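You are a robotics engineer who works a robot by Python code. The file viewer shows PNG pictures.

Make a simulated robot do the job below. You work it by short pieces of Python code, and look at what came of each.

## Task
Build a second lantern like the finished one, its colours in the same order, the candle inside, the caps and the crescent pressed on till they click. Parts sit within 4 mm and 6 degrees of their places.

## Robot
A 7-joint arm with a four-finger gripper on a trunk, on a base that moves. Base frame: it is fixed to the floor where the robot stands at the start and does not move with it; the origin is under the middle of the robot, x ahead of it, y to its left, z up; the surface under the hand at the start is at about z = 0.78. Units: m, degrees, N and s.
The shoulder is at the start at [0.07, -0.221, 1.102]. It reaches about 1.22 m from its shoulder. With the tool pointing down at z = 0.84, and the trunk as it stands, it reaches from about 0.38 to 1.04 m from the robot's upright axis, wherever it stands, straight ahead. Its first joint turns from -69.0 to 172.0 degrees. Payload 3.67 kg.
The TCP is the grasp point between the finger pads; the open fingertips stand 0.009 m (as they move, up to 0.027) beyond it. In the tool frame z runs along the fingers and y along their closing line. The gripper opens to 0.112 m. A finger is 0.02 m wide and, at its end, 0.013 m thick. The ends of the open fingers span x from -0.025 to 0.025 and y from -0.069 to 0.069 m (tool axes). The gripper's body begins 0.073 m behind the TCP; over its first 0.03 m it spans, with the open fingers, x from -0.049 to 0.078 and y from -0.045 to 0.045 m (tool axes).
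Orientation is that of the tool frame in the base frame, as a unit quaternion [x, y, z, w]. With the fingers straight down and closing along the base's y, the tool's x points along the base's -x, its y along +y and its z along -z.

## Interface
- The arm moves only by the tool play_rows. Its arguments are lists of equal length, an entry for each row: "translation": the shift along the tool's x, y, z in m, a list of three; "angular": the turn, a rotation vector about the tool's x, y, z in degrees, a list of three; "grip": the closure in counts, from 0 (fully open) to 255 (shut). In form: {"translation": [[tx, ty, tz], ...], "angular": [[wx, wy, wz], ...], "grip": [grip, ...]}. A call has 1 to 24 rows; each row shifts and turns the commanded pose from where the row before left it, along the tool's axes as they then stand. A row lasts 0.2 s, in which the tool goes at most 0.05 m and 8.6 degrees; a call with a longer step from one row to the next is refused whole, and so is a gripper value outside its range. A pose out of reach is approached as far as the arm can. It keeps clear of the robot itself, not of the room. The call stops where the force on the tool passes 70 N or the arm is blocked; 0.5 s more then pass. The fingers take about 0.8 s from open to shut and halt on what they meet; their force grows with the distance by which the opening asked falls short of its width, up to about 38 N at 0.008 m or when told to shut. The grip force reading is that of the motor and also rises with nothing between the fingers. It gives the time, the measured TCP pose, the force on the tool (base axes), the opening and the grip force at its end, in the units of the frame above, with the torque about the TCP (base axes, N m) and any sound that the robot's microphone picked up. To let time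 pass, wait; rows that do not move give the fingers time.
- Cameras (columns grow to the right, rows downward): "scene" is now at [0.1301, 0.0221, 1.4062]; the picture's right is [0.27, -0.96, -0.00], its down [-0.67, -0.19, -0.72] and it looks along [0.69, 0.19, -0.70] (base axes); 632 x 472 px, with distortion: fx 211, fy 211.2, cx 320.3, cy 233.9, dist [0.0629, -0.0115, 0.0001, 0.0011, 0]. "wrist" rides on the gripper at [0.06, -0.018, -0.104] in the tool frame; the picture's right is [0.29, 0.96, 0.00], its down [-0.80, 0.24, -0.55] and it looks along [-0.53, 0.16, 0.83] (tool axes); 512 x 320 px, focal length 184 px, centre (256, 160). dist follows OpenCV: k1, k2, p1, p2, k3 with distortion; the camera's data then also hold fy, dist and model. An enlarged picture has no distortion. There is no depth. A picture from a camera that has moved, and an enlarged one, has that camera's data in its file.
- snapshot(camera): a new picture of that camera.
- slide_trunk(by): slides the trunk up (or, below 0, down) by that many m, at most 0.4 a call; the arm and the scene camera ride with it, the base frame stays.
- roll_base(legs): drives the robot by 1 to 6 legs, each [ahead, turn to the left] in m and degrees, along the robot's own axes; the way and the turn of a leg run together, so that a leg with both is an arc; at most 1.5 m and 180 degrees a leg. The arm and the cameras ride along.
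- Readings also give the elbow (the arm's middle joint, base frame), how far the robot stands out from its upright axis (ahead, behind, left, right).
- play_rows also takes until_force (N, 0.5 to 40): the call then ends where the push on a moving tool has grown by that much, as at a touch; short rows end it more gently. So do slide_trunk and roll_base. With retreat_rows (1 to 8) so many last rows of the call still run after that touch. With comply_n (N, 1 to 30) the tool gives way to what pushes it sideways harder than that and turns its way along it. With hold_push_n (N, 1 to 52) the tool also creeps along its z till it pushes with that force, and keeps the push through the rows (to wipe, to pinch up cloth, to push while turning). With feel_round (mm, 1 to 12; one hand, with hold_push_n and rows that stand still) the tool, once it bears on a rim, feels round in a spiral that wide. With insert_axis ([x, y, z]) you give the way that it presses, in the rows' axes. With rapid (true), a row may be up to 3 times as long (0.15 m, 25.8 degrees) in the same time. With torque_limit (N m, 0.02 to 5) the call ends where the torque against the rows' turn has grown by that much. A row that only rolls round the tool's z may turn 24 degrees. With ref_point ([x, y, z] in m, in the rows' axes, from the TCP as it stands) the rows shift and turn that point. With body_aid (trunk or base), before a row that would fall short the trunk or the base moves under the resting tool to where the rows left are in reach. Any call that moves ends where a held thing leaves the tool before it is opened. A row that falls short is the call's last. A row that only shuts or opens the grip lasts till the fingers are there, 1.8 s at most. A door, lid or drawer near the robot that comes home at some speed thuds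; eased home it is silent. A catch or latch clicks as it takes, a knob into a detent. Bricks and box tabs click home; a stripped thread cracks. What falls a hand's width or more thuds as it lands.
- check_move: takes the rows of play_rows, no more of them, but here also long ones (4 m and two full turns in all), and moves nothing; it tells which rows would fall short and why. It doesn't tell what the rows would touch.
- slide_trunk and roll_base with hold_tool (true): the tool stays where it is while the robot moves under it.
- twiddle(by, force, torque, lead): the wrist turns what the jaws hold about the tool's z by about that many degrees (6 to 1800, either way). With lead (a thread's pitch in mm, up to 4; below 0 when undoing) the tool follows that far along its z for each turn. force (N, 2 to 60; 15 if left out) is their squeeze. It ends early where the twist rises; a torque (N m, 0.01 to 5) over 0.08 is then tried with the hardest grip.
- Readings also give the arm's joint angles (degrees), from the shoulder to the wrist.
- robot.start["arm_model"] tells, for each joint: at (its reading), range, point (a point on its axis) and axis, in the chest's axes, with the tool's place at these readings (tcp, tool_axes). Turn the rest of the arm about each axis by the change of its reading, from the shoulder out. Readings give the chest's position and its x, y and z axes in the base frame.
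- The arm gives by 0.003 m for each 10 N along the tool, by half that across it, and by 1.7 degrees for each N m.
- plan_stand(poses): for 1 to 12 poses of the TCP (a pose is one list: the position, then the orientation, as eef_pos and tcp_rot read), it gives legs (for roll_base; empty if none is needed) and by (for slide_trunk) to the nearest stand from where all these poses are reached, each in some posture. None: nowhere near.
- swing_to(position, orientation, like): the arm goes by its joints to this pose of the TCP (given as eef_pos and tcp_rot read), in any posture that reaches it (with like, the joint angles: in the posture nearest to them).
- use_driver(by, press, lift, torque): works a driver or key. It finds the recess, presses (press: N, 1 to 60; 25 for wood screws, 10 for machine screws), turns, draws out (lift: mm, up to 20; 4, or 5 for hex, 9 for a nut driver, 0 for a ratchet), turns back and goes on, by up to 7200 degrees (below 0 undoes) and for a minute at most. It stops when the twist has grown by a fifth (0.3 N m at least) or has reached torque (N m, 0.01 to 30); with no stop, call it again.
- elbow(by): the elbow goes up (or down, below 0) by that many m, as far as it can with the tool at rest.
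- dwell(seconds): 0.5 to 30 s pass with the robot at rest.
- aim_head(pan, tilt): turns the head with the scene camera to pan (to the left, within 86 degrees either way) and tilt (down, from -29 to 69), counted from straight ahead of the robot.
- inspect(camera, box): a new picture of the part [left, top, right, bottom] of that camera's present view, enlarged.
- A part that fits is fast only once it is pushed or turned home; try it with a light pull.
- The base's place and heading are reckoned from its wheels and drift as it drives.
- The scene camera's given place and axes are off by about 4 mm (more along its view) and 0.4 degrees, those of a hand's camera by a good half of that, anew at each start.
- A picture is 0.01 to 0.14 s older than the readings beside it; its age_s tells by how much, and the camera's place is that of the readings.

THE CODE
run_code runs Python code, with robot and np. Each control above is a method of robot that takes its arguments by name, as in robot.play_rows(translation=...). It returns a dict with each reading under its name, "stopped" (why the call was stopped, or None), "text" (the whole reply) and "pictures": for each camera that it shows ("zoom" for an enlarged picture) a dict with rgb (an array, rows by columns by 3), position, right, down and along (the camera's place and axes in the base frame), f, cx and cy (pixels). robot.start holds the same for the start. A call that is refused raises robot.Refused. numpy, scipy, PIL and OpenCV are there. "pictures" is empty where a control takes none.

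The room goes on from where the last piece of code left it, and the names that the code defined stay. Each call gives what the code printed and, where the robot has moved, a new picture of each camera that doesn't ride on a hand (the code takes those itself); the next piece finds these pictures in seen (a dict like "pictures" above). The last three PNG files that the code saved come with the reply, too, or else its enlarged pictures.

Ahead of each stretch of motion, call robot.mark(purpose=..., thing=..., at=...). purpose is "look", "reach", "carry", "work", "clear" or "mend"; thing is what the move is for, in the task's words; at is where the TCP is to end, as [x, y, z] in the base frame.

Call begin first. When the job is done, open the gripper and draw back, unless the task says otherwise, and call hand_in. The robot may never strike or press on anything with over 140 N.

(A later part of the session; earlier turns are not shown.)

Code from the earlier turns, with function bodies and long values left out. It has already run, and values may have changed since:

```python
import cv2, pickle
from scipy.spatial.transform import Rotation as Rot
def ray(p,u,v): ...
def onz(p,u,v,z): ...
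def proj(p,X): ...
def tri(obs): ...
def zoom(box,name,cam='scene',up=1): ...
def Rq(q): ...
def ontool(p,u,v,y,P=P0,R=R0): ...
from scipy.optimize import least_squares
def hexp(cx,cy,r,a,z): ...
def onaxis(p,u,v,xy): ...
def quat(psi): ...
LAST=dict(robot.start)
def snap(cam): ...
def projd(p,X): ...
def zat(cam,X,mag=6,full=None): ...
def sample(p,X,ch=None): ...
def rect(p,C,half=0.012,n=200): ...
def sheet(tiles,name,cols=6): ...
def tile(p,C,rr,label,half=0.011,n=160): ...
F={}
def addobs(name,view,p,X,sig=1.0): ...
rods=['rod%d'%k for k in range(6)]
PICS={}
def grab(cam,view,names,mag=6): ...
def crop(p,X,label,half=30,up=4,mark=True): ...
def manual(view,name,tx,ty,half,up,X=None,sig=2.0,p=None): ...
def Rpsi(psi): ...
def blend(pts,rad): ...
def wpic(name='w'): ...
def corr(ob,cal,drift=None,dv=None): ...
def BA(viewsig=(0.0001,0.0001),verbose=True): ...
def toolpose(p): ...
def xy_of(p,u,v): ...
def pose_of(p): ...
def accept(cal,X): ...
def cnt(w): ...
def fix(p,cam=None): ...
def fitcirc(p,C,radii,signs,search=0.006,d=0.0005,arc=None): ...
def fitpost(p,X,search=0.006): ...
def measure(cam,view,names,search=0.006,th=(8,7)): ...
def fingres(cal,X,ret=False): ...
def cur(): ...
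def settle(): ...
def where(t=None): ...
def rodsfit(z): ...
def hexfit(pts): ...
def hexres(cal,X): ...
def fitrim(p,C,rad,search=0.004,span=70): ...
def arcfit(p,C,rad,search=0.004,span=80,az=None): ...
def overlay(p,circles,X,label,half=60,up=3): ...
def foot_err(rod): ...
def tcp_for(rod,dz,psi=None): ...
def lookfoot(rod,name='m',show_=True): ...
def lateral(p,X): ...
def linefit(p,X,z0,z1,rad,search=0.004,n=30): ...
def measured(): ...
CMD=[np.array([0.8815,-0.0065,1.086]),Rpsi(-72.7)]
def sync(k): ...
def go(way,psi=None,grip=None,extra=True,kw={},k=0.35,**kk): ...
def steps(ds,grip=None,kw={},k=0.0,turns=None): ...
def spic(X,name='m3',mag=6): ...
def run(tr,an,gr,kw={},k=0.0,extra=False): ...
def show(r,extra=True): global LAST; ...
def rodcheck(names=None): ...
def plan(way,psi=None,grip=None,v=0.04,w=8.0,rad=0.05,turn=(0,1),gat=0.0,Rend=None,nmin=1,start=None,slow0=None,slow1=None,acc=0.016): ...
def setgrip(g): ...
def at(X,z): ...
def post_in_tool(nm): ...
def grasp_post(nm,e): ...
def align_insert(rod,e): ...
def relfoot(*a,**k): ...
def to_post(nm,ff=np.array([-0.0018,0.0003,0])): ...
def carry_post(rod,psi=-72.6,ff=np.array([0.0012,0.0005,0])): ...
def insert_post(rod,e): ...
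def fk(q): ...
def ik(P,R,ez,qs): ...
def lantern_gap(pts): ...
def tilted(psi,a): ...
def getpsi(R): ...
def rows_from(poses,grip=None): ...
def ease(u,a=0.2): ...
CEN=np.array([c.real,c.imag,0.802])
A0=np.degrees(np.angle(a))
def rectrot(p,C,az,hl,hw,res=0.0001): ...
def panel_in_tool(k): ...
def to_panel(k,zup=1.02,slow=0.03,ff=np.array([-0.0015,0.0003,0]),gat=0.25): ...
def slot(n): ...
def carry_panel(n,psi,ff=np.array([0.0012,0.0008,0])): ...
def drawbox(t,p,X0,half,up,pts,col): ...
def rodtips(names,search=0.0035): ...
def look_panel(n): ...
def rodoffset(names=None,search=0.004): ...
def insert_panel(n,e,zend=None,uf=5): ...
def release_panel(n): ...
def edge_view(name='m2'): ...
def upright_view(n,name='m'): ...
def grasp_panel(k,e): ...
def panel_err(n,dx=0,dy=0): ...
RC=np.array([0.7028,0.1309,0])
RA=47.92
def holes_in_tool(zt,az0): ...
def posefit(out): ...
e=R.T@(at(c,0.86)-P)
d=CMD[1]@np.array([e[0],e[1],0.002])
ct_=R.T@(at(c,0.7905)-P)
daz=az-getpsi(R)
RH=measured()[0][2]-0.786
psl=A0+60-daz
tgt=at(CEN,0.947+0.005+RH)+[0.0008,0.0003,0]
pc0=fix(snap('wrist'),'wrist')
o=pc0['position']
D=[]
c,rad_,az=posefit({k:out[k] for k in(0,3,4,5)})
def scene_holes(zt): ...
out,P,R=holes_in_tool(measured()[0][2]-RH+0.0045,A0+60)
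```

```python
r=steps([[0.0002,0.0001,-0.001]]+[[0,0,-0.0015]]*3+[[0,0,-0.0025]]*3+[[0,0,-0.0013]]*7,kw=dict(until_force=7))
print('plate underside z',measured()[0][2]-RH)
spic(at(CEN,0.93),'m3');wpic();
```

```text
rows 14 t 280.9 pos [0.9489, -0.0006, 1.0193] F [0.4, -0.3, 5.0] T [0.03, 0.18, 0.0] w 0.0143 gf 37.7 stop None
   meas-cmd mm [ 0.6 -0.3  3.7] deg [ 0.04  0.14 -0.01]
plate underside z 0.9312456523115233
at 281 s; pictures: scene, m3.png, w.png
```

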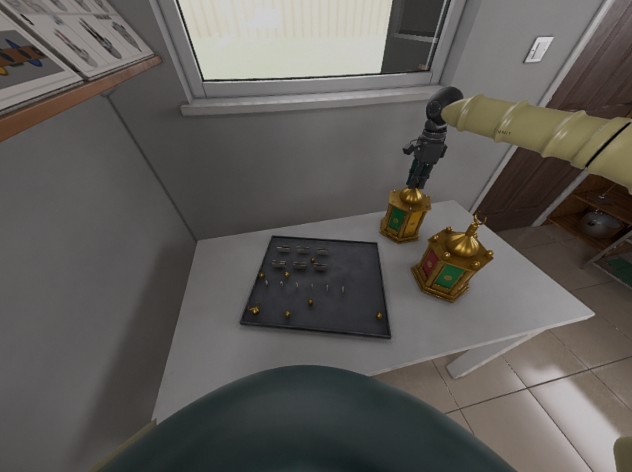

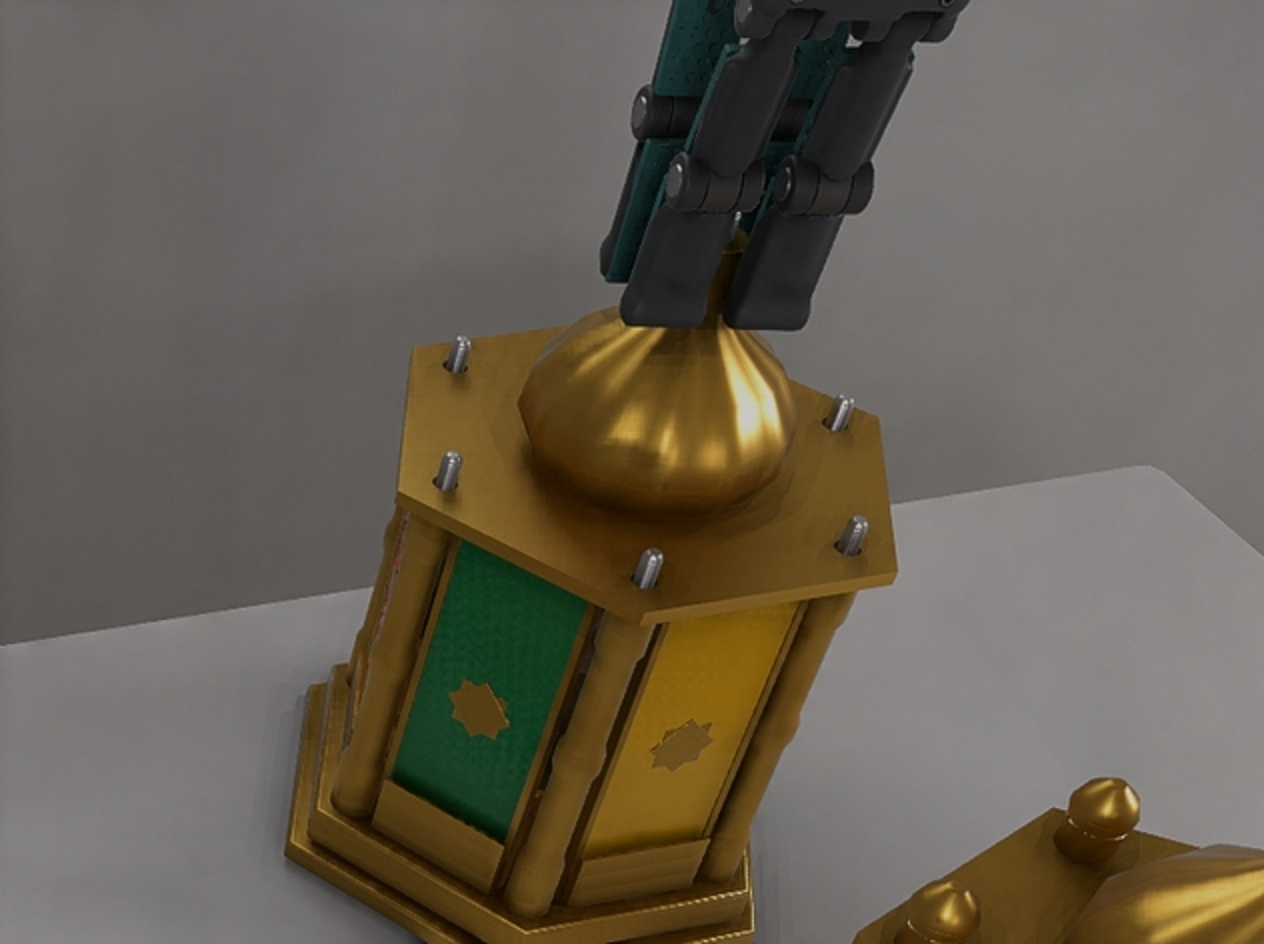

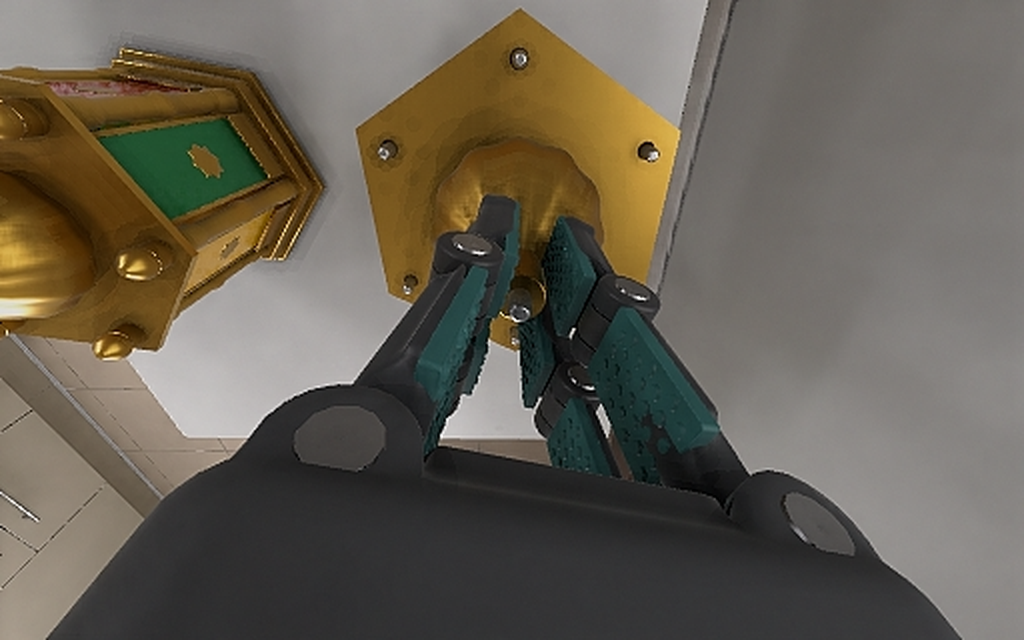

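```python
UT=np.array([np.cos(np.radians(17.8)),np.sin(np.radians(17.8)),0]);VT=np.array([-UT[1],UT[0],0])
def topview(p,C,hf=0.06,res=0.0002,gain=1.6):
    g=np.arange(-hf,hf,res)+res/2;im=np.ascontiguousarray(np.clip(sample(p,C-g[:,None,None]*UT-g[None,:,None]*VT)*gain,0,255).astype(np.uint8))
    for k in np.arange(-hf,hf,0.01): j=int((k+hf)/res);im[::5,j]=(0,255,255);im[j,::5]=(0,255,255)
    cv2.circle(im,(int(hf/res),int(hf/res)),4,(255,0,0),1);return im
p5=fix(zat('scene',F['cap5']));p0=fix(zat('scene',F['cap0']));p4=fix(zat('scene',F['cap4']))
sheet([topview(p5,at(F['cap5'],0.8055)),topview(p5,at(F['cap5'],0.7855))],'m1',2)
sheet([topview(p0,at(F['cap0'],0.7855),0.04),topview(p4,at(F['cap4'],0.7855),0.04),topview(p4,at(F['cap4'],0.7925),0.04)],'m2',3)
def sideview(p,X,z0,z1,hf=0.015,res=0.00005,gain=1.3):
    nrm=lateral(p,X);s=np.arange(-hf,hf,res);z=np.arange(z1,z0,-res)
    im=np.ascontiguousarray(np.clip(sample(p,at(X,0)-s[None,:,None]*nrm+z[:,None,None]*np.array([0,0,1.]))*gain,0,255).astype(np.uint8))
    for k in np.arange(-hf,hf,0.005): im[::6,int((k+hf)/res)]=(0,255,255)
    for k in np.arange(0,z1-z0,0.005): im[int(k/res),::6]=(0,255,255)
    return im
sheet([sideview(fix(PICS['w8']['cap4'],'wrist'),F['cap4'],0.78,0.815)],'m3')
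```

```text
at 281 s; pictures: m1.png, m2.png, m3.png
```

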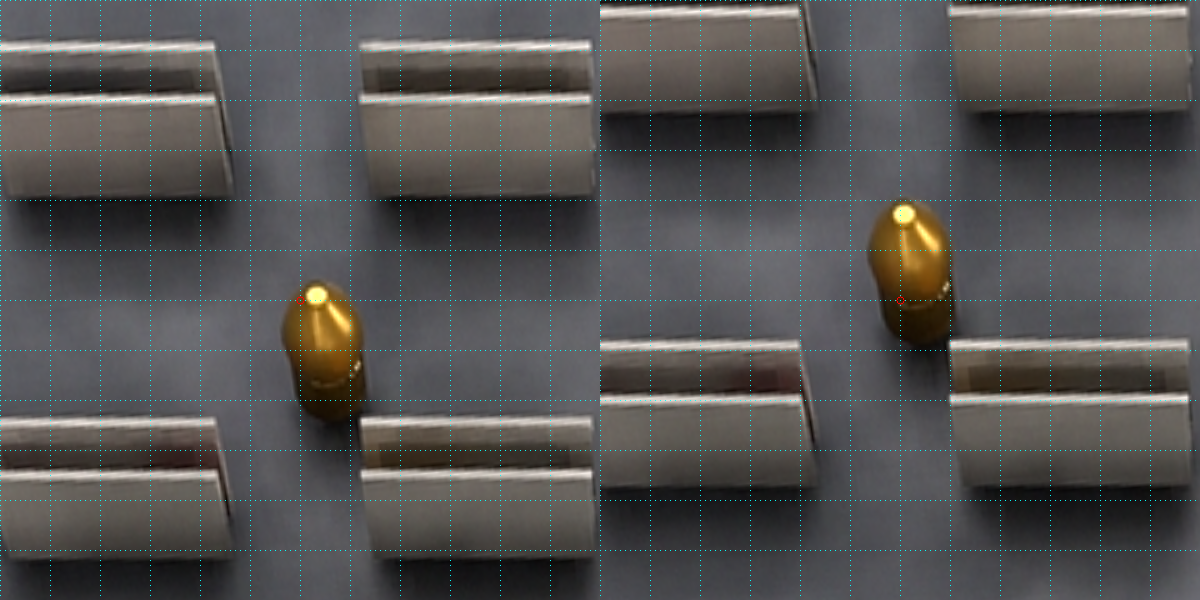

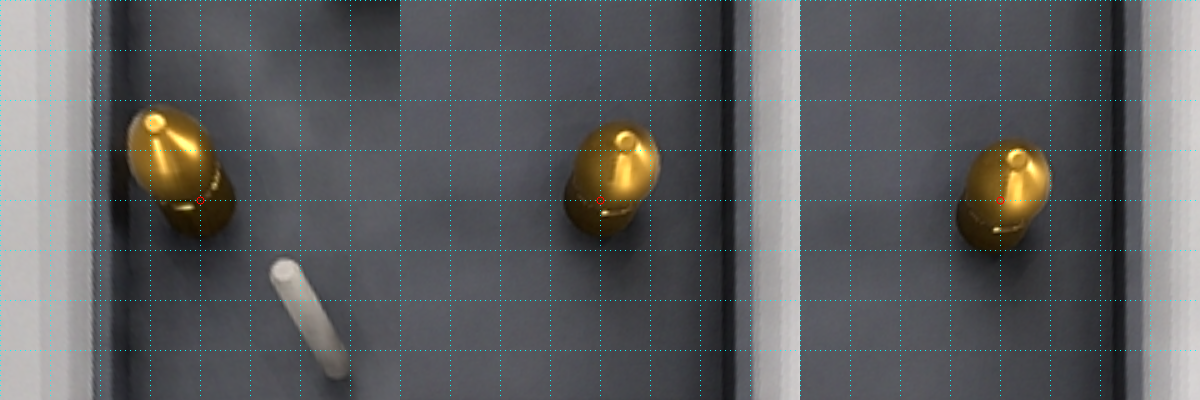

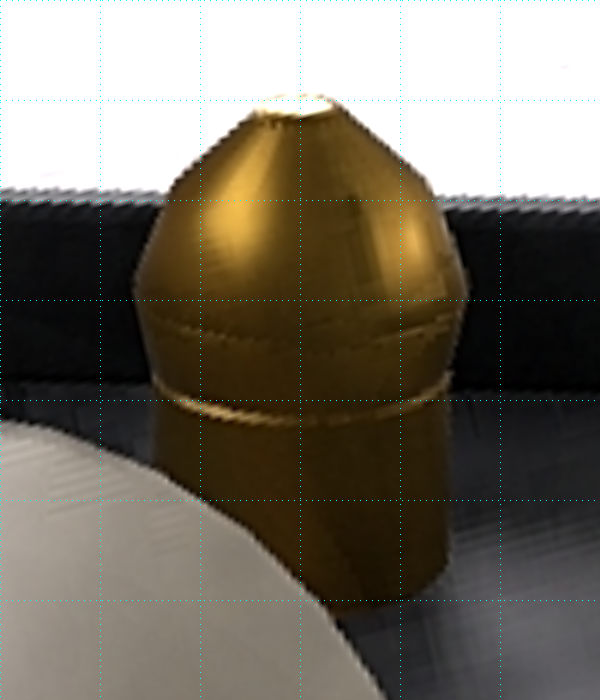

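```python
F['cap5']=F['cap5']-0.0014*UT-0.0036*VT
def swivel(pts):
    S_,E_,W_=pts[1],pts[3],pts[5];a=(W_-S_)/np.linalg.norm(W_-S_);up=np.array([0,0,1.])-a[2]*a;up/=np.linalg.norm(up);rt=np.cross(a,up);d=E_-S_
    return np.degrees(np.arctan2(d@up,d@rt))
def predict(P_,psi,dsw=0):
    q=np.array(LAST['joint angles']);sw=swivel(fk(q)[2])+dsw
    def f(q):
        p,r_,pts=fk(q);return np.r_[(p-P_)*100,Rot.from_matrix(r_@Rpsi(psi).T).as_rotvec()*30,(swivel(pts)-sw)*0.1]
    s=least_squares(f,q);pts=fk(s.x)[2];return round(sw),s.x.round(0),pts[3].round(3),round(lantern_gap(pts),3)
for k,ps_ in(('cap2',-83),('cap3',-83),('cap5',-134),('cap1',-162),('cap0',-23),('cap4',-23)): print(k,predict(at(F[k],0.816),ps_),predict(at(F[k],0.816),ps_,10)[2:])
for k,ps_ in(('rod0',-83),('rod2',-23),('rod1',-143)): print(k,predict(at(F[k],0.965),ps_))
```

```text
cap2 (10, array([ 95.,  14.,  77., 126.,  87.,  78.,  23.]), array([ 0.69 , -0.218,  1.142]), np.float64(0.039)) (array([ 0.68 , -0.199,  1.214]), np.float64(0.093))
cap3 (10, array([ 95.,   5.,  78., 125.,  87.,  78.,  31.]), array([ 0.686, -0.14 ,  1.142]), np.float64(0.036)) (array([ 0.673, -0.122,  1.213]), np.float64(0.107))
cap5 (10, array([ 94.,  12.,  78., 105.,  91.,  78.,  55.]), array([ 0.69 , -0.202,  1.135]), np.float64(0.021)) (array([ 0.682, -0.185,  1.198]), np.float64(0.072))
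cap1 (10, array([ 94.,   4.,  79., 108.,  91.,  78.,  94.]), array([ 0.684, -0.128,  1.136]), np.float64(0.034)) (array([ 0.674, -0.112,  1.2  ]), np.float64(0.097))
cap0 (10, array([ 94.,  -6.,  79., 101.,  92.,  78., -43.]), array([ 0.665, -0.046,  1.133]), np.float64(0.085)) (array([ 0.654, -0.032,  1.193]), np.float64(0.135))
cap4 (10, array([ 97.,  41.,  73., 139.,  83.,  78., -51.]), array([ 0.624, -0.458,  1.144]), np.float64(0.085)) (array([ 0.624, -0.434,  1.219]), np.float64(0.101))
rod0 (10, array([101.,  25.,  79.,  67., 101.,  89., -49.]), array([ 0.669, -0.326,  1.192]), np.float64(0.078))
rod2 (10, array([ 105.,   39.,   77.,   88.,  102.,   87., -101.]), array([ 0.624, -0.439,  1.206]), np.float64(0.086))
rod1 (10, array([103.,  33.,  78.,  75., 101.,  88.,  12.]), array([ 0.647, -0.392,  1.198]), np.float64(0.093))
at 281 s; pictures: none, as the robot has not moved
```

```python
robot.mark(purpose='clear',thing='roof',at=at(CEN,1.08).tolist())
setgrip(cnt(0.034));CMD[0]=at(CEN,measured()[0][2]-0.001)
show(robot.elbow(by=0.085));print(predict(at(F['cap2'],0.816),-83))
def captip(X,search=0.004,name='m'):
    """cap tip seen by the wrist camera; X: expected tip"""
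    P,R=cur();p=fix(zat('wrist',X));Xb=X-[0,0,0.0088]
    C,rr,sc=fitcirc(p,X,[0.0016],[0],search,d=0.0003)
    e=R.T@(C-P);print('cap tip in tool mm',(e*1000).round(2),(rr*1000).round(2),round(sc,1))
    t=crop(p,X,'w',110,2,False);u0,v0=proj(p,X)[0]
    t=overlay(p,[(C,rr[0],(0,255,255)),(C-[0,0,0.0088],0.00825,(0,255,255)),(C-[0,0,0.0232],0.0075,(255,0,0))],X-[0,0,0.01],'wrist',130,2)
    return e,t
def to_cap(k,psi,ztcp=0.8160,w=0.032,zup=1.085,ff=np.array([-0.001,0.0005,0]),slow=0.03,hover=0.0,gat=0.3,via=None):
    tgt=at(F[k],ztcp+hover)+ff;robot.mark(purpose='reach',thing='cap',at=at(F[k],ztcp).tolist())
    d=(tgt-CMD[0])*[1,1,0];d/=np.linalg.norm(d)
    way=[at(CMD[0],zup),at(CEN+d*0.15,zup),at(tgt,0.93),tgt]
    r=go(way,psi,cnt(w),v=0.045,rad=[0.03,0.07,0.06],slow0=(slow,0.016),slow1=(0.03 if not hover else 0.012,0.009),turn=(0.15,0.8),gat=gat)
    settle();e,t=captip(F[k]);sheet([t],'m');return e
e=to_cap('cap2',A0-90,gat=0.1,w=0.034);wpic();spic(F['cap2'],'m3');
```

```text
rows 1 t 281.9 pos [0.9493, -0.0006, 1.0189] F [-0.5, 0.3, 0.6] T [-0.01, 0.03, 0.03] w 0.0341 gf 0.0 stop None
   ** mean force [-0.09, 0.04, -0.38]
   meas-cmd mm [ 1.1 -0.3  3.3] deg [0.08 0.18 0.  ]
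t 283.3 pos [0.9505, 0.0012, 1.0185] F [-0.5, 0.8, 0.1] T [-0.01, -0.01, -0.02] w 0.0341 gf 0.0 stop None
   q [118.3, 26.7, 58.6, 79.3, 118.5, 78.9, -59.5] elbow [0.6276, -0.3471, 1.3135]
(29, array([110.,   8.,  64., 126.,  94.,  60.,  23.]), array([ 0.664, -0.176,  1.272]), np.float64(0.143))
rows 22 t 288.2 pos [0.4846, 0.2039, 0.8154] F [0.4, -0.1, 0.7] T [-0.02, 0.0, -0.02] w 0.0341 gf 0.2 stop None
   q [124.8, -0.6, 53.3, 126.1, 104.2, 42.5, 19.9] elbow [0.5983, -0.1075, 1.3828]
   meas-cmd mm [ 1.8 -1.3 -0.7] deg [ 0.12 -0.1   0.08]
cap tip in tool mm [-1.04 -1.1   6.59] [2.06] 6.3
at 288 s; pictures: scene, m.png, w.png, m3.png
```

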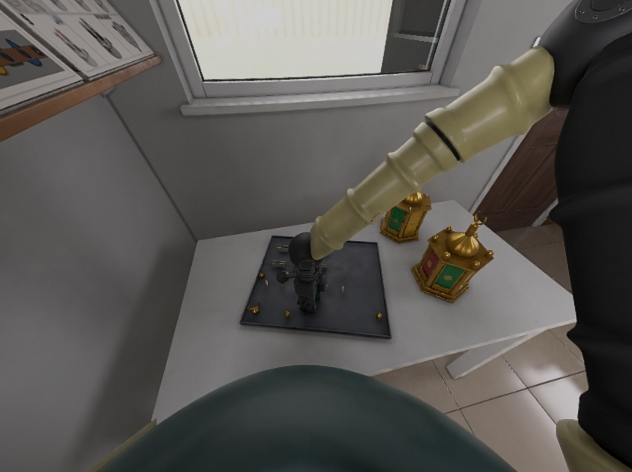

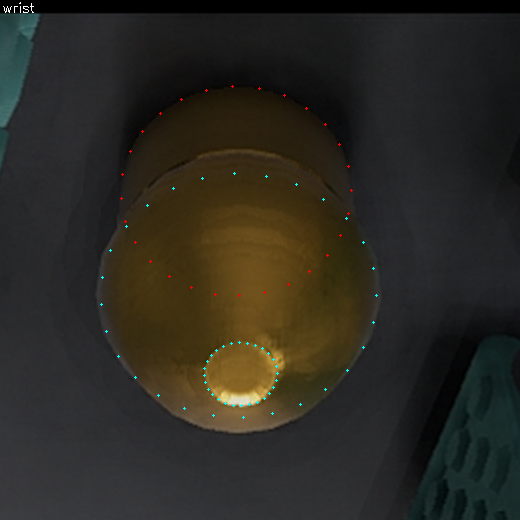

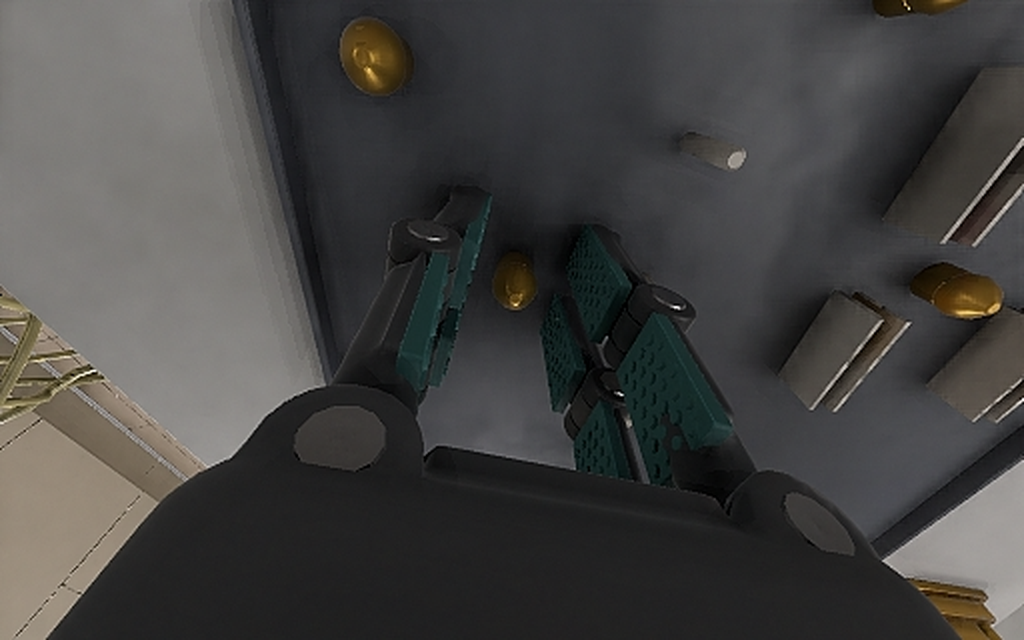

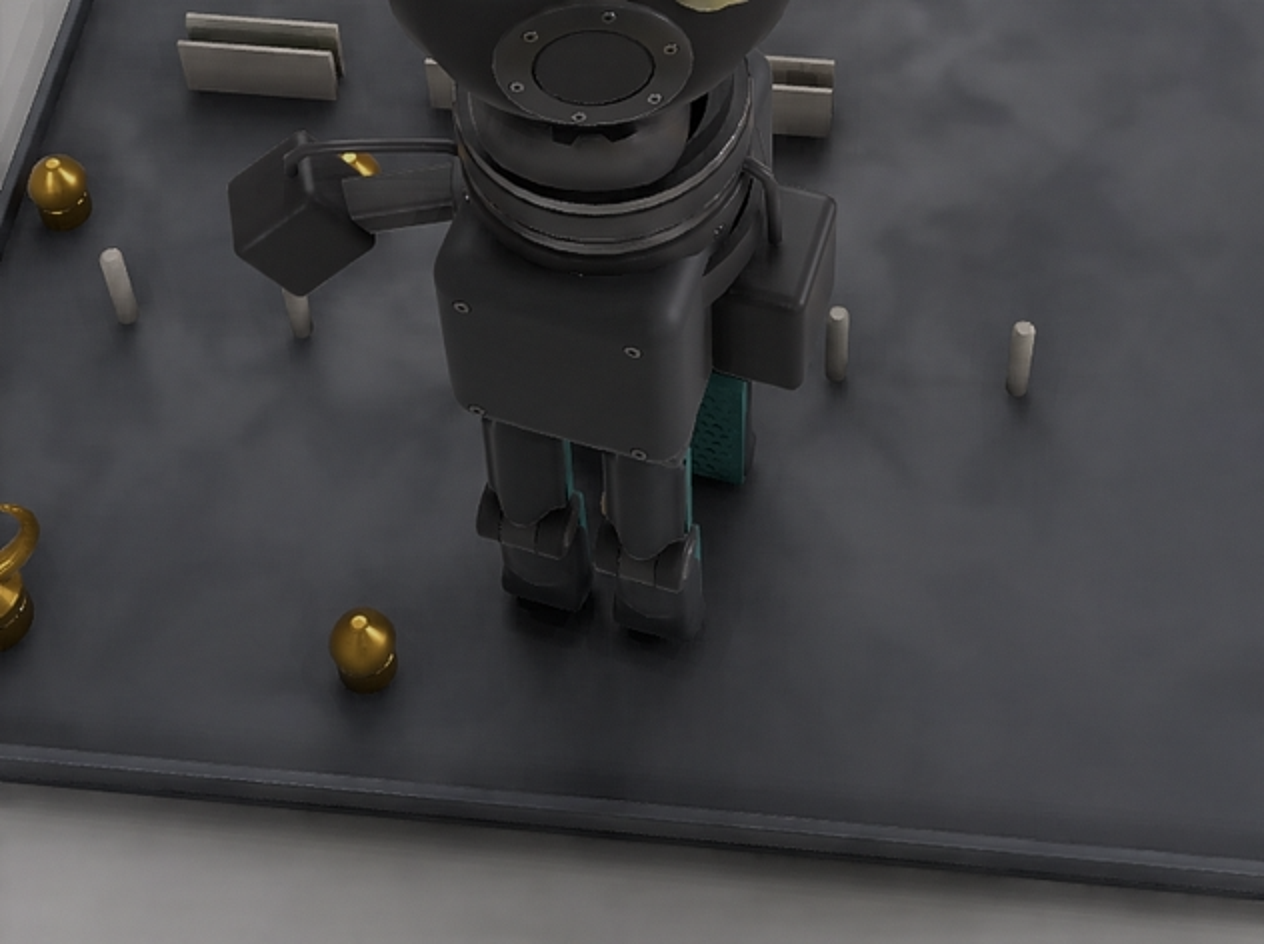

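```python
CAP=dict(zb=0.030)
def grasp_cap(k,e,wmid=(0.028,0.022),dz=0.0):
    d=CMD[1]@np.array([e[0],e[1],0])+[0,0,dz]
    if np.linalg.norm(d)>0.0006: steps([d*0.7,d*0.3,[0,0,0]],grip=[cnt(wmid[0]),cnt(wmid[1]),255])
    else: setgrip(255)
    CMD[0][:2]=F[k][:2];settle();CAP['zb']=0.5*(measured()[0][2]+CMD[0][2])-0.7855;print('cap foot below TCP',CAP['zb'])
def held_view(name='m'):
    P,R=cur();X_=P+R@np.array([0,0,CAP['zb']-0.012]);p=fix(zat('wrist',X_));c=lambda z:P+R@np.array([0,0,CAP['zb']-z])
    t=overlay(p,[(c(0.0232),0.002,(0,255,255)),(c(0.0144),0.00825,(0,255,255)),(c(0),0.0075,(255,0,0))],X_,'wrist',150,2);return t
grasp_cap('cap2',e);sheet([held_view()],'m')
```

```text
rows 3 t 289.2 pos [0.4842, 0.2037, 0.8146] F [-1.1, -0.1, -0.7] T [0.03, 0.0, 0.01] w 0.0124 gf 37.7 stop None
   meas-cmd mm [ 1.1  0.8 -2.2] deg [ 0.09 -0.11  0.09]
cap foot below TCP 0.029154360412091962
at 289 s; pictures: scene, m.png
```

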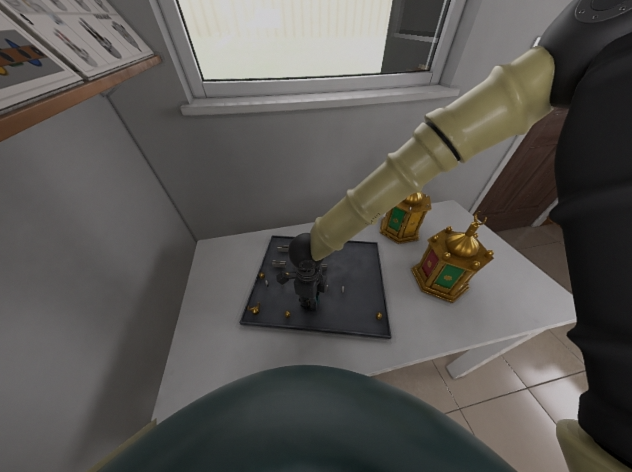

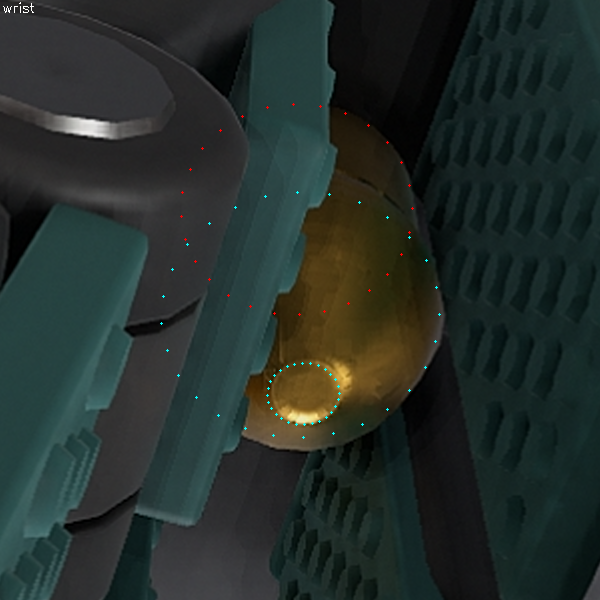

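```python
CAPPED=set()
def tip_obs(search=0.0045):
    full=snap('wrist');res=0.0001;hf=0.009;n=int(2*hf/res);obs={};tiles=[]
    yy,xx=(np.mgrid[-32:33,-32:33]*res);r_=np.hypot(xx,yy)
    K=np.exp(-((r_-0.0017)/0.0003)**2);K/=K.sum();K2=np.exp(-((r_-0.0027)/0.0003)**2);K=K-K2/K2.sum()
    for nm in rods+['top']:
        X_=F[nm]+([0,0,0.0127] if nm in CAPPED else 0) if nm!='top' else None
        if X_ is None: continue
        fu=fix(full,'wrist')
        if (X_-fu['position'])@fu['along']<0.03: continue
        u,v=projd(fu,X_)[0]
        if not(12<u<500 and 8<v<230): continue
        p=fix(zat('wrist',X_,6,full));im=rect(p,X_,hf,n);t=np.ascontiguousarray(im.astype(np.uint8));g=(np.arange(n)+0.5)*res-hf
        if nm in CAPPED:
            C,rr,sc=fitcirc(p,X_,[0.0018],[0],search-0.001,d=0.0003);ok=sc>4.2 and abs(rr[0]-0.0018)<0.0004 and im[n//2,n//2,0]>1.3*im[n//2,n//2,2]
            i,j=(hf-(C[0]-X_[0]))/res,(hf-(C[1]-X_[1]))/res
        else:
            k=int((hf-search)/res);m=cv2.filter2D(im[...,2].astype(np.float32),-1,K.astype(np.float32))[k:n-k,k:n-k]
            i,j=np.unravel_index(m.argmax(),m.shape);i+=k;j+=k;ok=m.max()>20;C=X_+[-g[i],-g[j],0]
        cv2.circle(t,(int(j),int(i)),18,(0,255,255) if ok else(255,0,0),1);cv2.putText(t,nm,(2,12),0,0.42,(255,255,255),1);tiles.append(t)
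        if ok: obs[nm]=(X_,C)
    return obs,tiles,fix(full,'wrist')
def localise(pt_tool,skip=(),name='m1'):
    P,R=cur();obs,tiles,fu=tip_obs();sheet(tiles,name);o=fu['position'];obs={k:v for k,v in obs.items() if k not in skip}
    print('tips mm',{k:((v[1]-v[0])[:2]*1000).round(1).tolist() for k,v in obs.items()})
    def f(x):
        Rr=Rot.from_rotvec(x[3:]).as_matrix();out=[]
        for k,(X_,C) in obs.items():
            d=Rr@(C-o);oo=o+x[:3];hit=oo+d*(X_[2]-oo[2])/d[2];out+=list((hit-X_)[:2]/(0.00035 if k in CAPPED else 0.0002))
        return np.r_[out,x[:2]/0.002,x[2]/0.001,x[3:]/0.002]
    s=least_squares(f,np.zeros(6),x_scale=1e-3,loss='soft_l1');x=s.x;Rr=Rot.from_rotvec(x[3:]).as_matrix()
    print('  shift',(x[:3]*1000).round(2),np.degrees(x[3:]).round(2),'max res',np.abs(s.fun).max().round(1))
    return o+x[:3]+Rr@(P+R@np.array(pt_tool)-o)
def carry_cap(rod,psi,ff=np.array([0.0005,0.0,0]),zup=1.085):
    tgt=at(F[rod],0.947+0.005+CAP['zb'])+ff;robot.mark(purpose='carry',thing='cap',at=at(F[rod],0.9365+CAP['zb']).tolist())
    d=(CMD[0]-tgt)*[1,1,0];d/=np.linalg.norm(d)
    way=[at(CMD[0],0.93),at(CEN+d*0.16,zup),at(tgt,zup),tgt]
    r=go(way,psi,v=0.045,rad=[0.08,0.07,0.035],slow0=(0.015,0.014),slow1=(0.028,0.009),turn=(0.1,0.8))
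    settle();return cap_err(rod)
def cap_err(rod,skip=()):
    f=localise([0,0,CAP['zb']],skip=tuple(skip)+(rod,));e=(f-F[rod]);print('cap foot - rod tip mm',(e*1000).round(2));return e
e=carry_cap('rod0',A0-90);wpic();spic(at(CEN,0.96),'m3');
```

```text
rows 24 t 294.5 pos [1.0154, 0.0076, 0.98] F [0.5, 0.3, -0.1] T [0.01, -0.01, 0.01] w 0.0124 gf 37.8 stop None
   q [113.3, 21.4, 56.8, 66.8, 119.9, 78.0, -52.8] elbow [0.6552, -0.3001, 1.2837]
   meas-cmd mm [-1.5 -2.8 -1.3] deg [ 0.03 -0.1   0.07]
tips mm {'rod3': [0.8, -3.2], 'rod5': [0.7, -3.2]}
  shift [-0.64  3.12  0.08] [ 0.01  0.01 -0.02] max res 1.6
cap foot - rod tip mm [-2.15 -0.7   3.61]
at 294 s; pictures: scene, m1.png, w.png, m3.png
```

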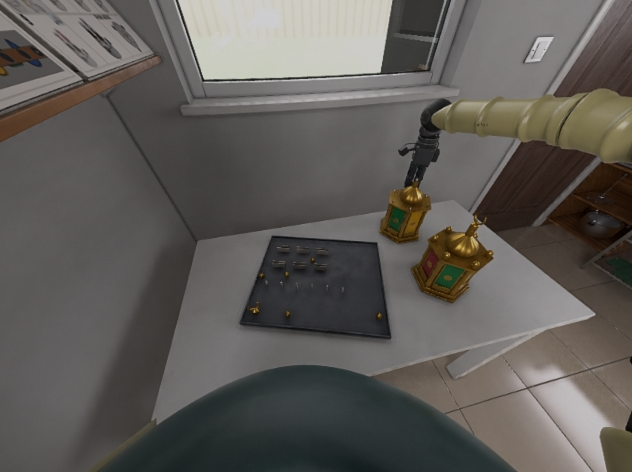

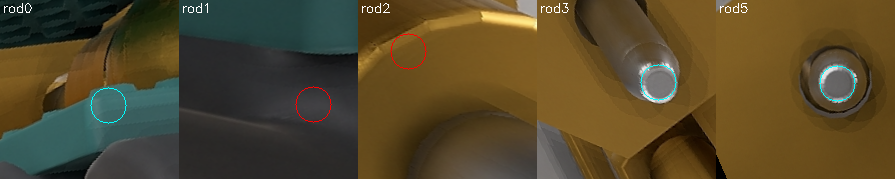

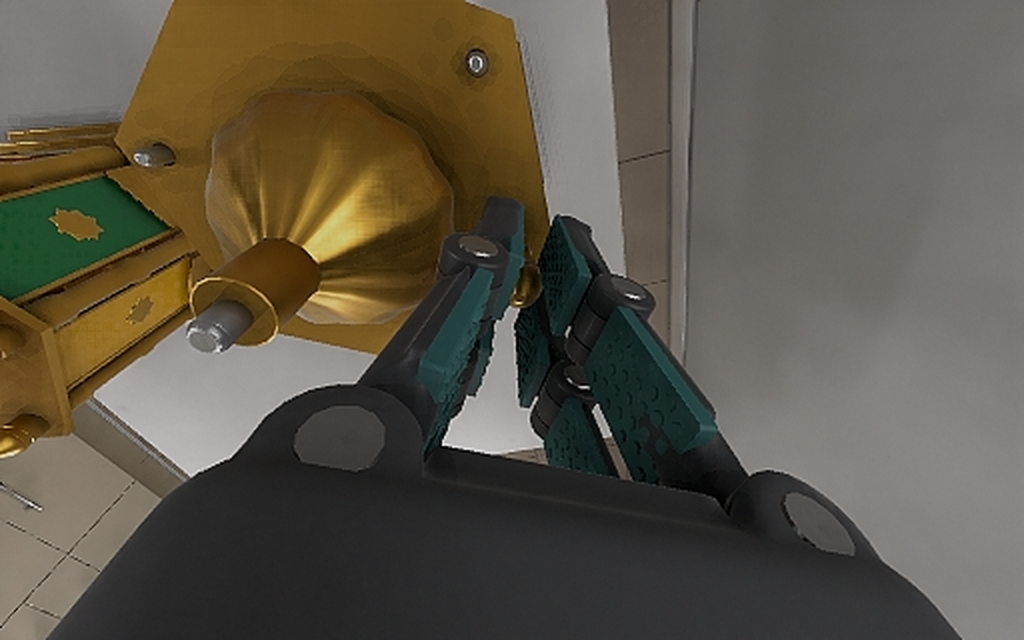

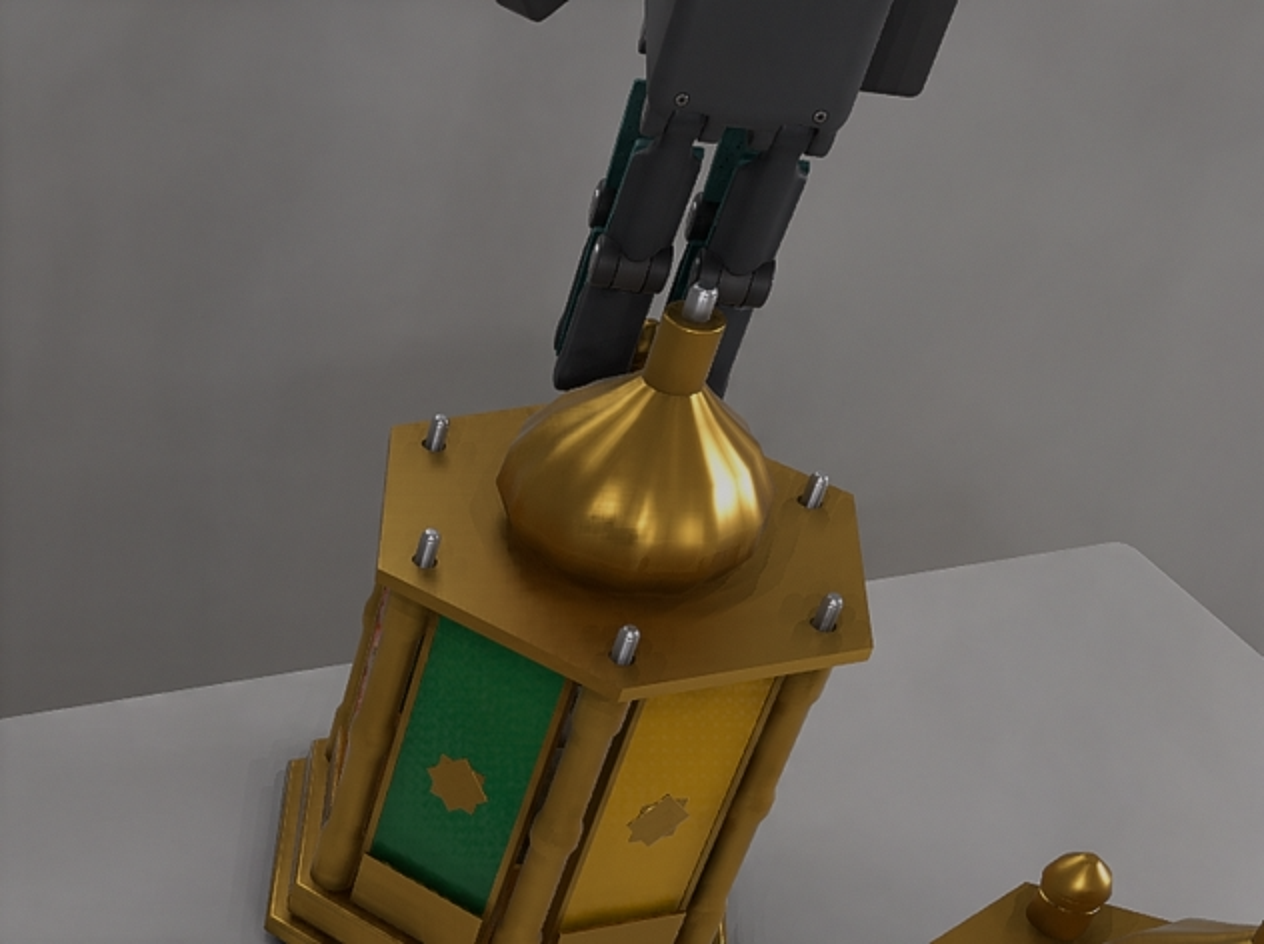

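```python
def cap_z(): return measured()[0][2]-CAP['zb']
steps([[-e[0]*0.7,-e[1]*0.7,-0.0004],[-e[0]*0.3,-e[1]*0.3,-0.0006]]);settle();e=cap_err('rod0')
if np.linalg.norm(e[:2])<0.0013:
    robot.mark(purpose='work',thing='cap',at=at(F['rod0'],0.9365+CAP['zb']).tolist())
    r=steps([[-e[0],-e[1],-0.001]]+[[0,0,-0.0015]]*10,kw=dict(until_force=5));print('cap foot z',cap_z());print(r['text'][-300:])
    sheet([held_view()],'m')
```

```text
rows 2 t 295.1 pos [1.0178, 0.0087, 0.9803] F [-0.3, 0.7, -0.4] T [0.03, 0.0, 0.01] w 0.0124 gf 37.7 stop None
   meas-cmd mm [-0.3  0.3 -0.2] deg [ 0.09 -0.04  0.07]
tips mm {'rod3': [2.0, 0.2], 'rod5': [1.8, 0.0]}
  shift [-1.68 -0.03  0.35] [-0.01  0.02 -0.01] max res 0.8
cap foot - rod tip mm [-0.14  0.18  3.07]
rows 11 t 297.8 pos [1.0175, 0.0073, 0.9679] F [0.0, 1.0, 1.2] T [-0.02, -0.01, -0.01] w 0.0124 gf 37.8 stop stopped in row 11: the force on the tool changed by as much as was asked; t
   meas-cmd mm [-1.6 -1.4  0. ] deg [ 0.17 -0.16  0.07]
cap foot z 0.9383865832726276
position: [0.0688, 0.0037, 1.1036]
chest axes: [[0.99, 0.1412, -0.0001], [-0.1412, 0.99, 0.0003], [0.0002, -0.0003, 1.0]]
head pan, tilt: [15.5, 44.1]
stopped in row 11: the force on the tool changed by as much as was asked; the commanded pose now lies on the row's line, as far along as the tool got
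at 298 s; pictures: scene, m1.png, m.png
```

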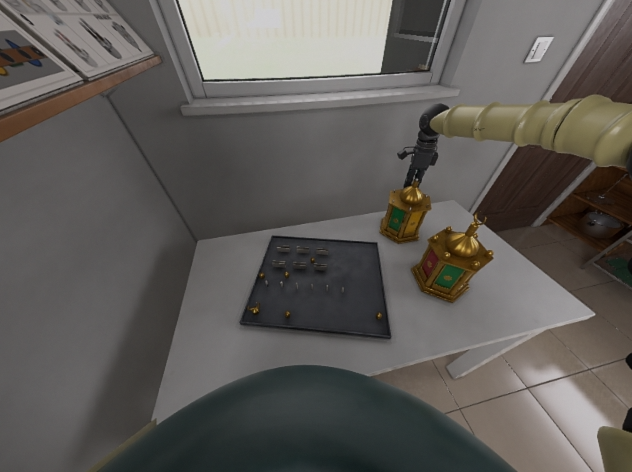

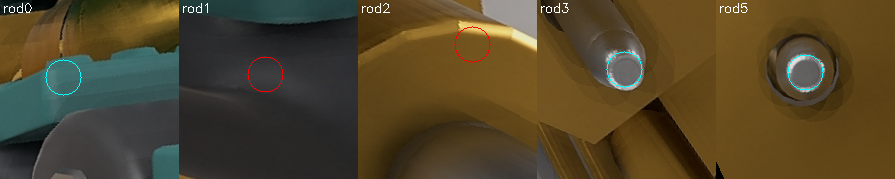

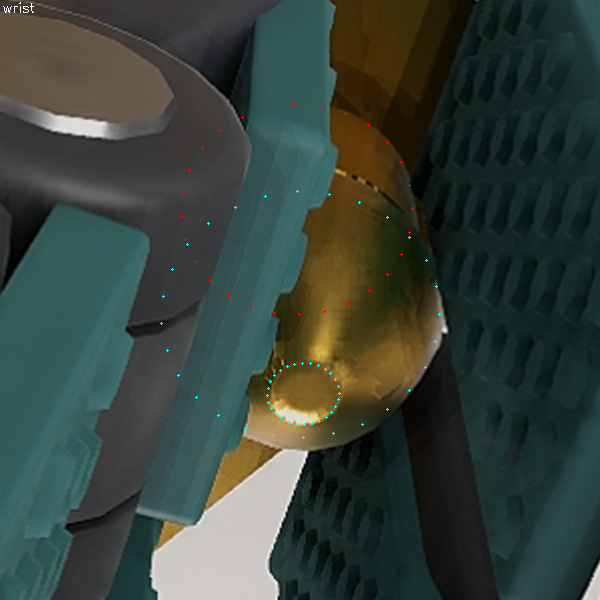

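```python
r=steps([[0,0,-0.0012]]*9,kw=dict(until_force=28));print('cap foot z',cap_z());print(r['text'])
sheet([held_view()],'m')
```

```text
rows 9 t 299.8 pos [1.0176, 0.0067, 0.9654] F [0.6, -0.5, 16.6] T [-0.05, 0.01, 0.0] w 0.0124 gf 37.9 stop None
   ** heard snap
   meas-cmd mm [-0.9 -1.9  8.5] deg [ 0.09 -0.4   0.08]
cap foot z 0.936069166176081
time_s: 299.8
eef_pos: [1.0176, 0.0067, 0.9654]
tcp_rot: [0.664, 0.748, 0.003, 0.002]
force: [0.6, -0.5, 16.6]
ft_torque: [-0.05, 0.01, 0.0]
grip_width: 0.0124
grasp_force: 37.9
joint angles: [112.2, 21.3, 56.7, 66.6, 119.3, 76.9, -52.8]
elbow: [0.6589, -0.2967, 1.2755]
joints allow a turn about the tool's z of: [240.0, -120.0]
trunk travel left (down, up): [-0.554, 0.286]
robot x, y, heading: [0.0683, 0.0043, 8.0]
stands out: [0.997, 0.28, 0.3, 0.481]
chest position: [0.0687, 0.0042, 1.1051]
chest axes: [[0.99, 0.1412, 0.0011], [-0.1412, 0.99, 0.0001], [-0.0011, -0.0003, 1.0]]
head pan, tilt: [15.5, 44.1]
heard: snap
at 300 s; pictures: scene, m.png
```

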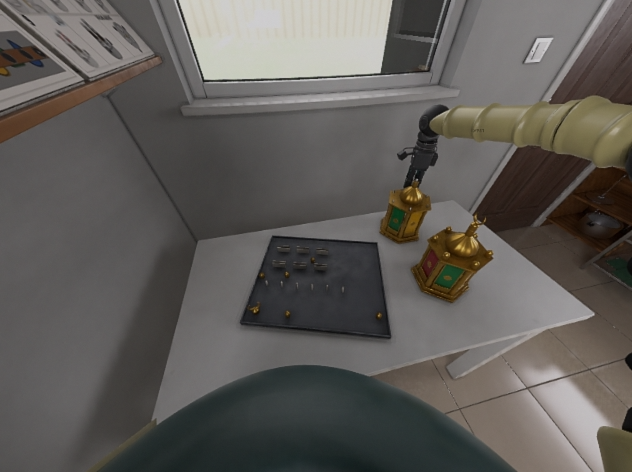

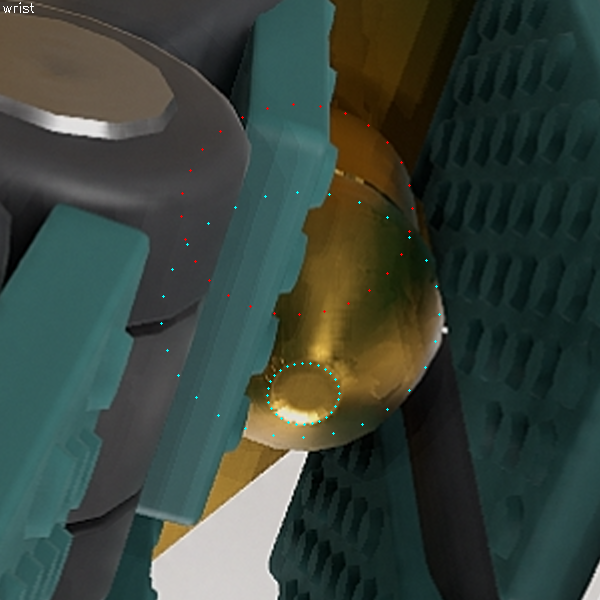

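```python
def pull_test(extra=0.002):
    z0=measured()[0][2];up=z0-CMD[0][2]+extra
    r=steps([[0,0,up*0.4],[0,0,up*0.4],[0,0,up*0.2],[0,0,0],[0,0,0]]);print('rose mm',round((measured()[0][2]-z0)*1000,1));return r
r=pull_test()
```

```text
rows 5 t 300.9 pos [1.0176, 0.0067, 0.9654] F [-1.3, 1.8, -1.8] T [0.02, -0.05, 0.01] w 0.0124 gf 37.7 stop None
   ** mean force [-1.54, 1.51, -1.87]
   meas-cmd mm [-1.  -1.3 -1.4] deg [ 0.07 -0.25  0.03]
rose mm 0.6
at 301 s; pictures: scene
```

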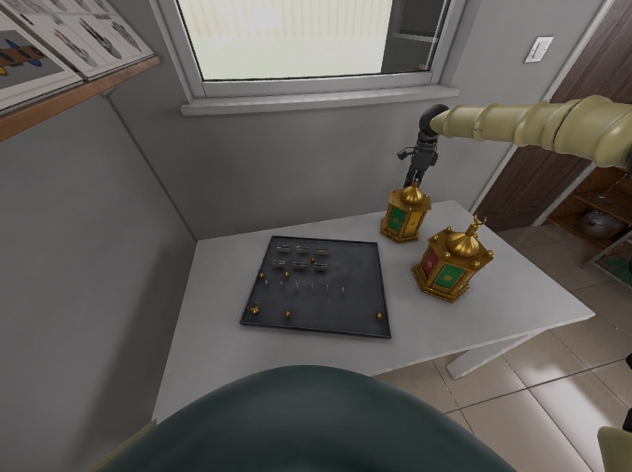

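```python
def release_cap(rod):
    robot.mark(purpose='clear',thing='cap',at=at(F[rod],1.08).tolist())
    setgrip(cnt(0.022));CAPPED.add(rod)
    CMD[0][:2]=F[rod][:2]
release_cap('rod0')
e=to_cap('cap3',A0-90,w=0.034,ff=np.array([-0.0018,0.001,0]))
if np.abs(e[:2]).max()<0.004:
    grasp_cap('cap3',e);t=held_view();sheet([t],'m2')
    if 0.0105<LAST['grip_width']<0.0145:
        e=carry_cap('rod3',A0-90,ff=np.array([0.001,0.0003,0]),zup=1.04);spic(at(CEN,0.96),'m3')
```

```text
rows 1 t 301.5 pos [1.0172, 0.006, 0.9674] F [0.4, -0.8, -0.4] T [-0.01, 0.0, 0.0] w 0.022 gf 0.0 stop None
   ** mean force [-1.15, 0.88, -0.77]
   meas-cmd mm [-0.3 -2.3 -0.9] deg [ 0.11 -0.28  0.04]
rows 26 t 307.6 pos [0.4219, 0.2506, 0.8214] F [-1.2, 3.6, 19.3] T [-0.5, 0.49, -0.01] w 0.0346 gf 0.8 stop None
   q [127.0, -8.6, 57.8, 125.1, 108.3, 41.4, 25.3] elbow [0.5686, -0.0365, 1.399]
   meas-cmd mm [ 0.4 -0.   6. ] deg [-0.38  0.29  0.08]
cap tip in tool mm [-4.27  2.43 13.85] [1.49] 4.8
at 308 s; pictures: scene, m.png
```

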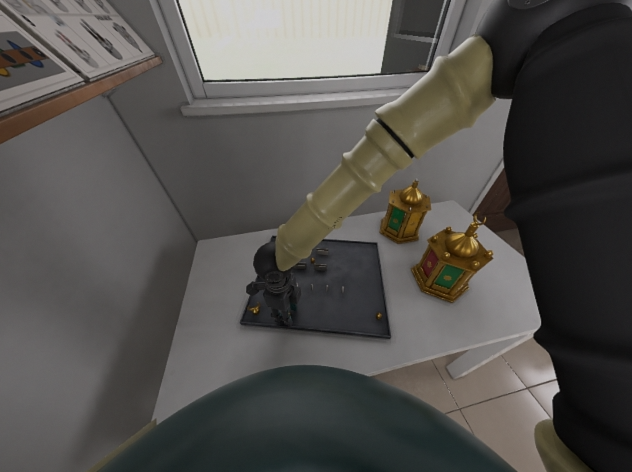

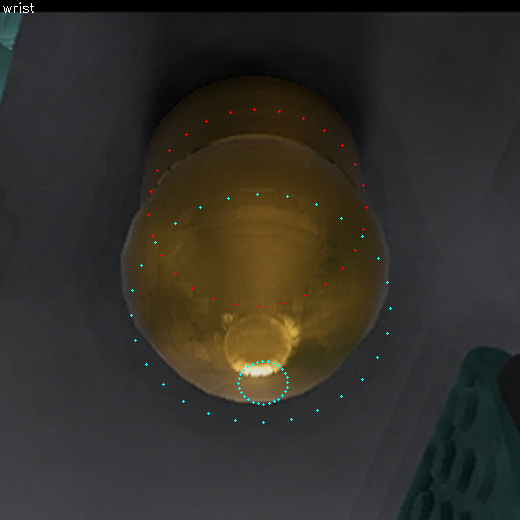

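```python
robot.mark(purpose='mend',thing='cap',at=at(F['cap3'],0.823).tolist())
ztouch=measured()[0][2];print(ztouch)
CMD[0][2]=0.8160
r=steps([[0,0,0.004],[0,0,0.003]]);settle();wpic();p=spic(F['cap3'],'m3')
P,R=cur();pw=fix(zat('wrist',at(F['cap3'],0.79),2))
sheet([topview(pw,at(F['cap3'],0.7955),0.05,gain=1.8)],'m')
```

```text
0.8220386845909182
rows 2 t 308.3 pos [0.4228, 0.2512, 0.8212] F [1.6, -0.3, 1.4] T [-0.05, 0.04, -0.01] w 0.0341 gf 0.1 stop None
   meas-cmd mm [ 1.1 -0.1 -1.1] deg [ 0.04 -0.15  0.01]
at 308 s; pictures: scene, w.png, m3.png, m.png
```

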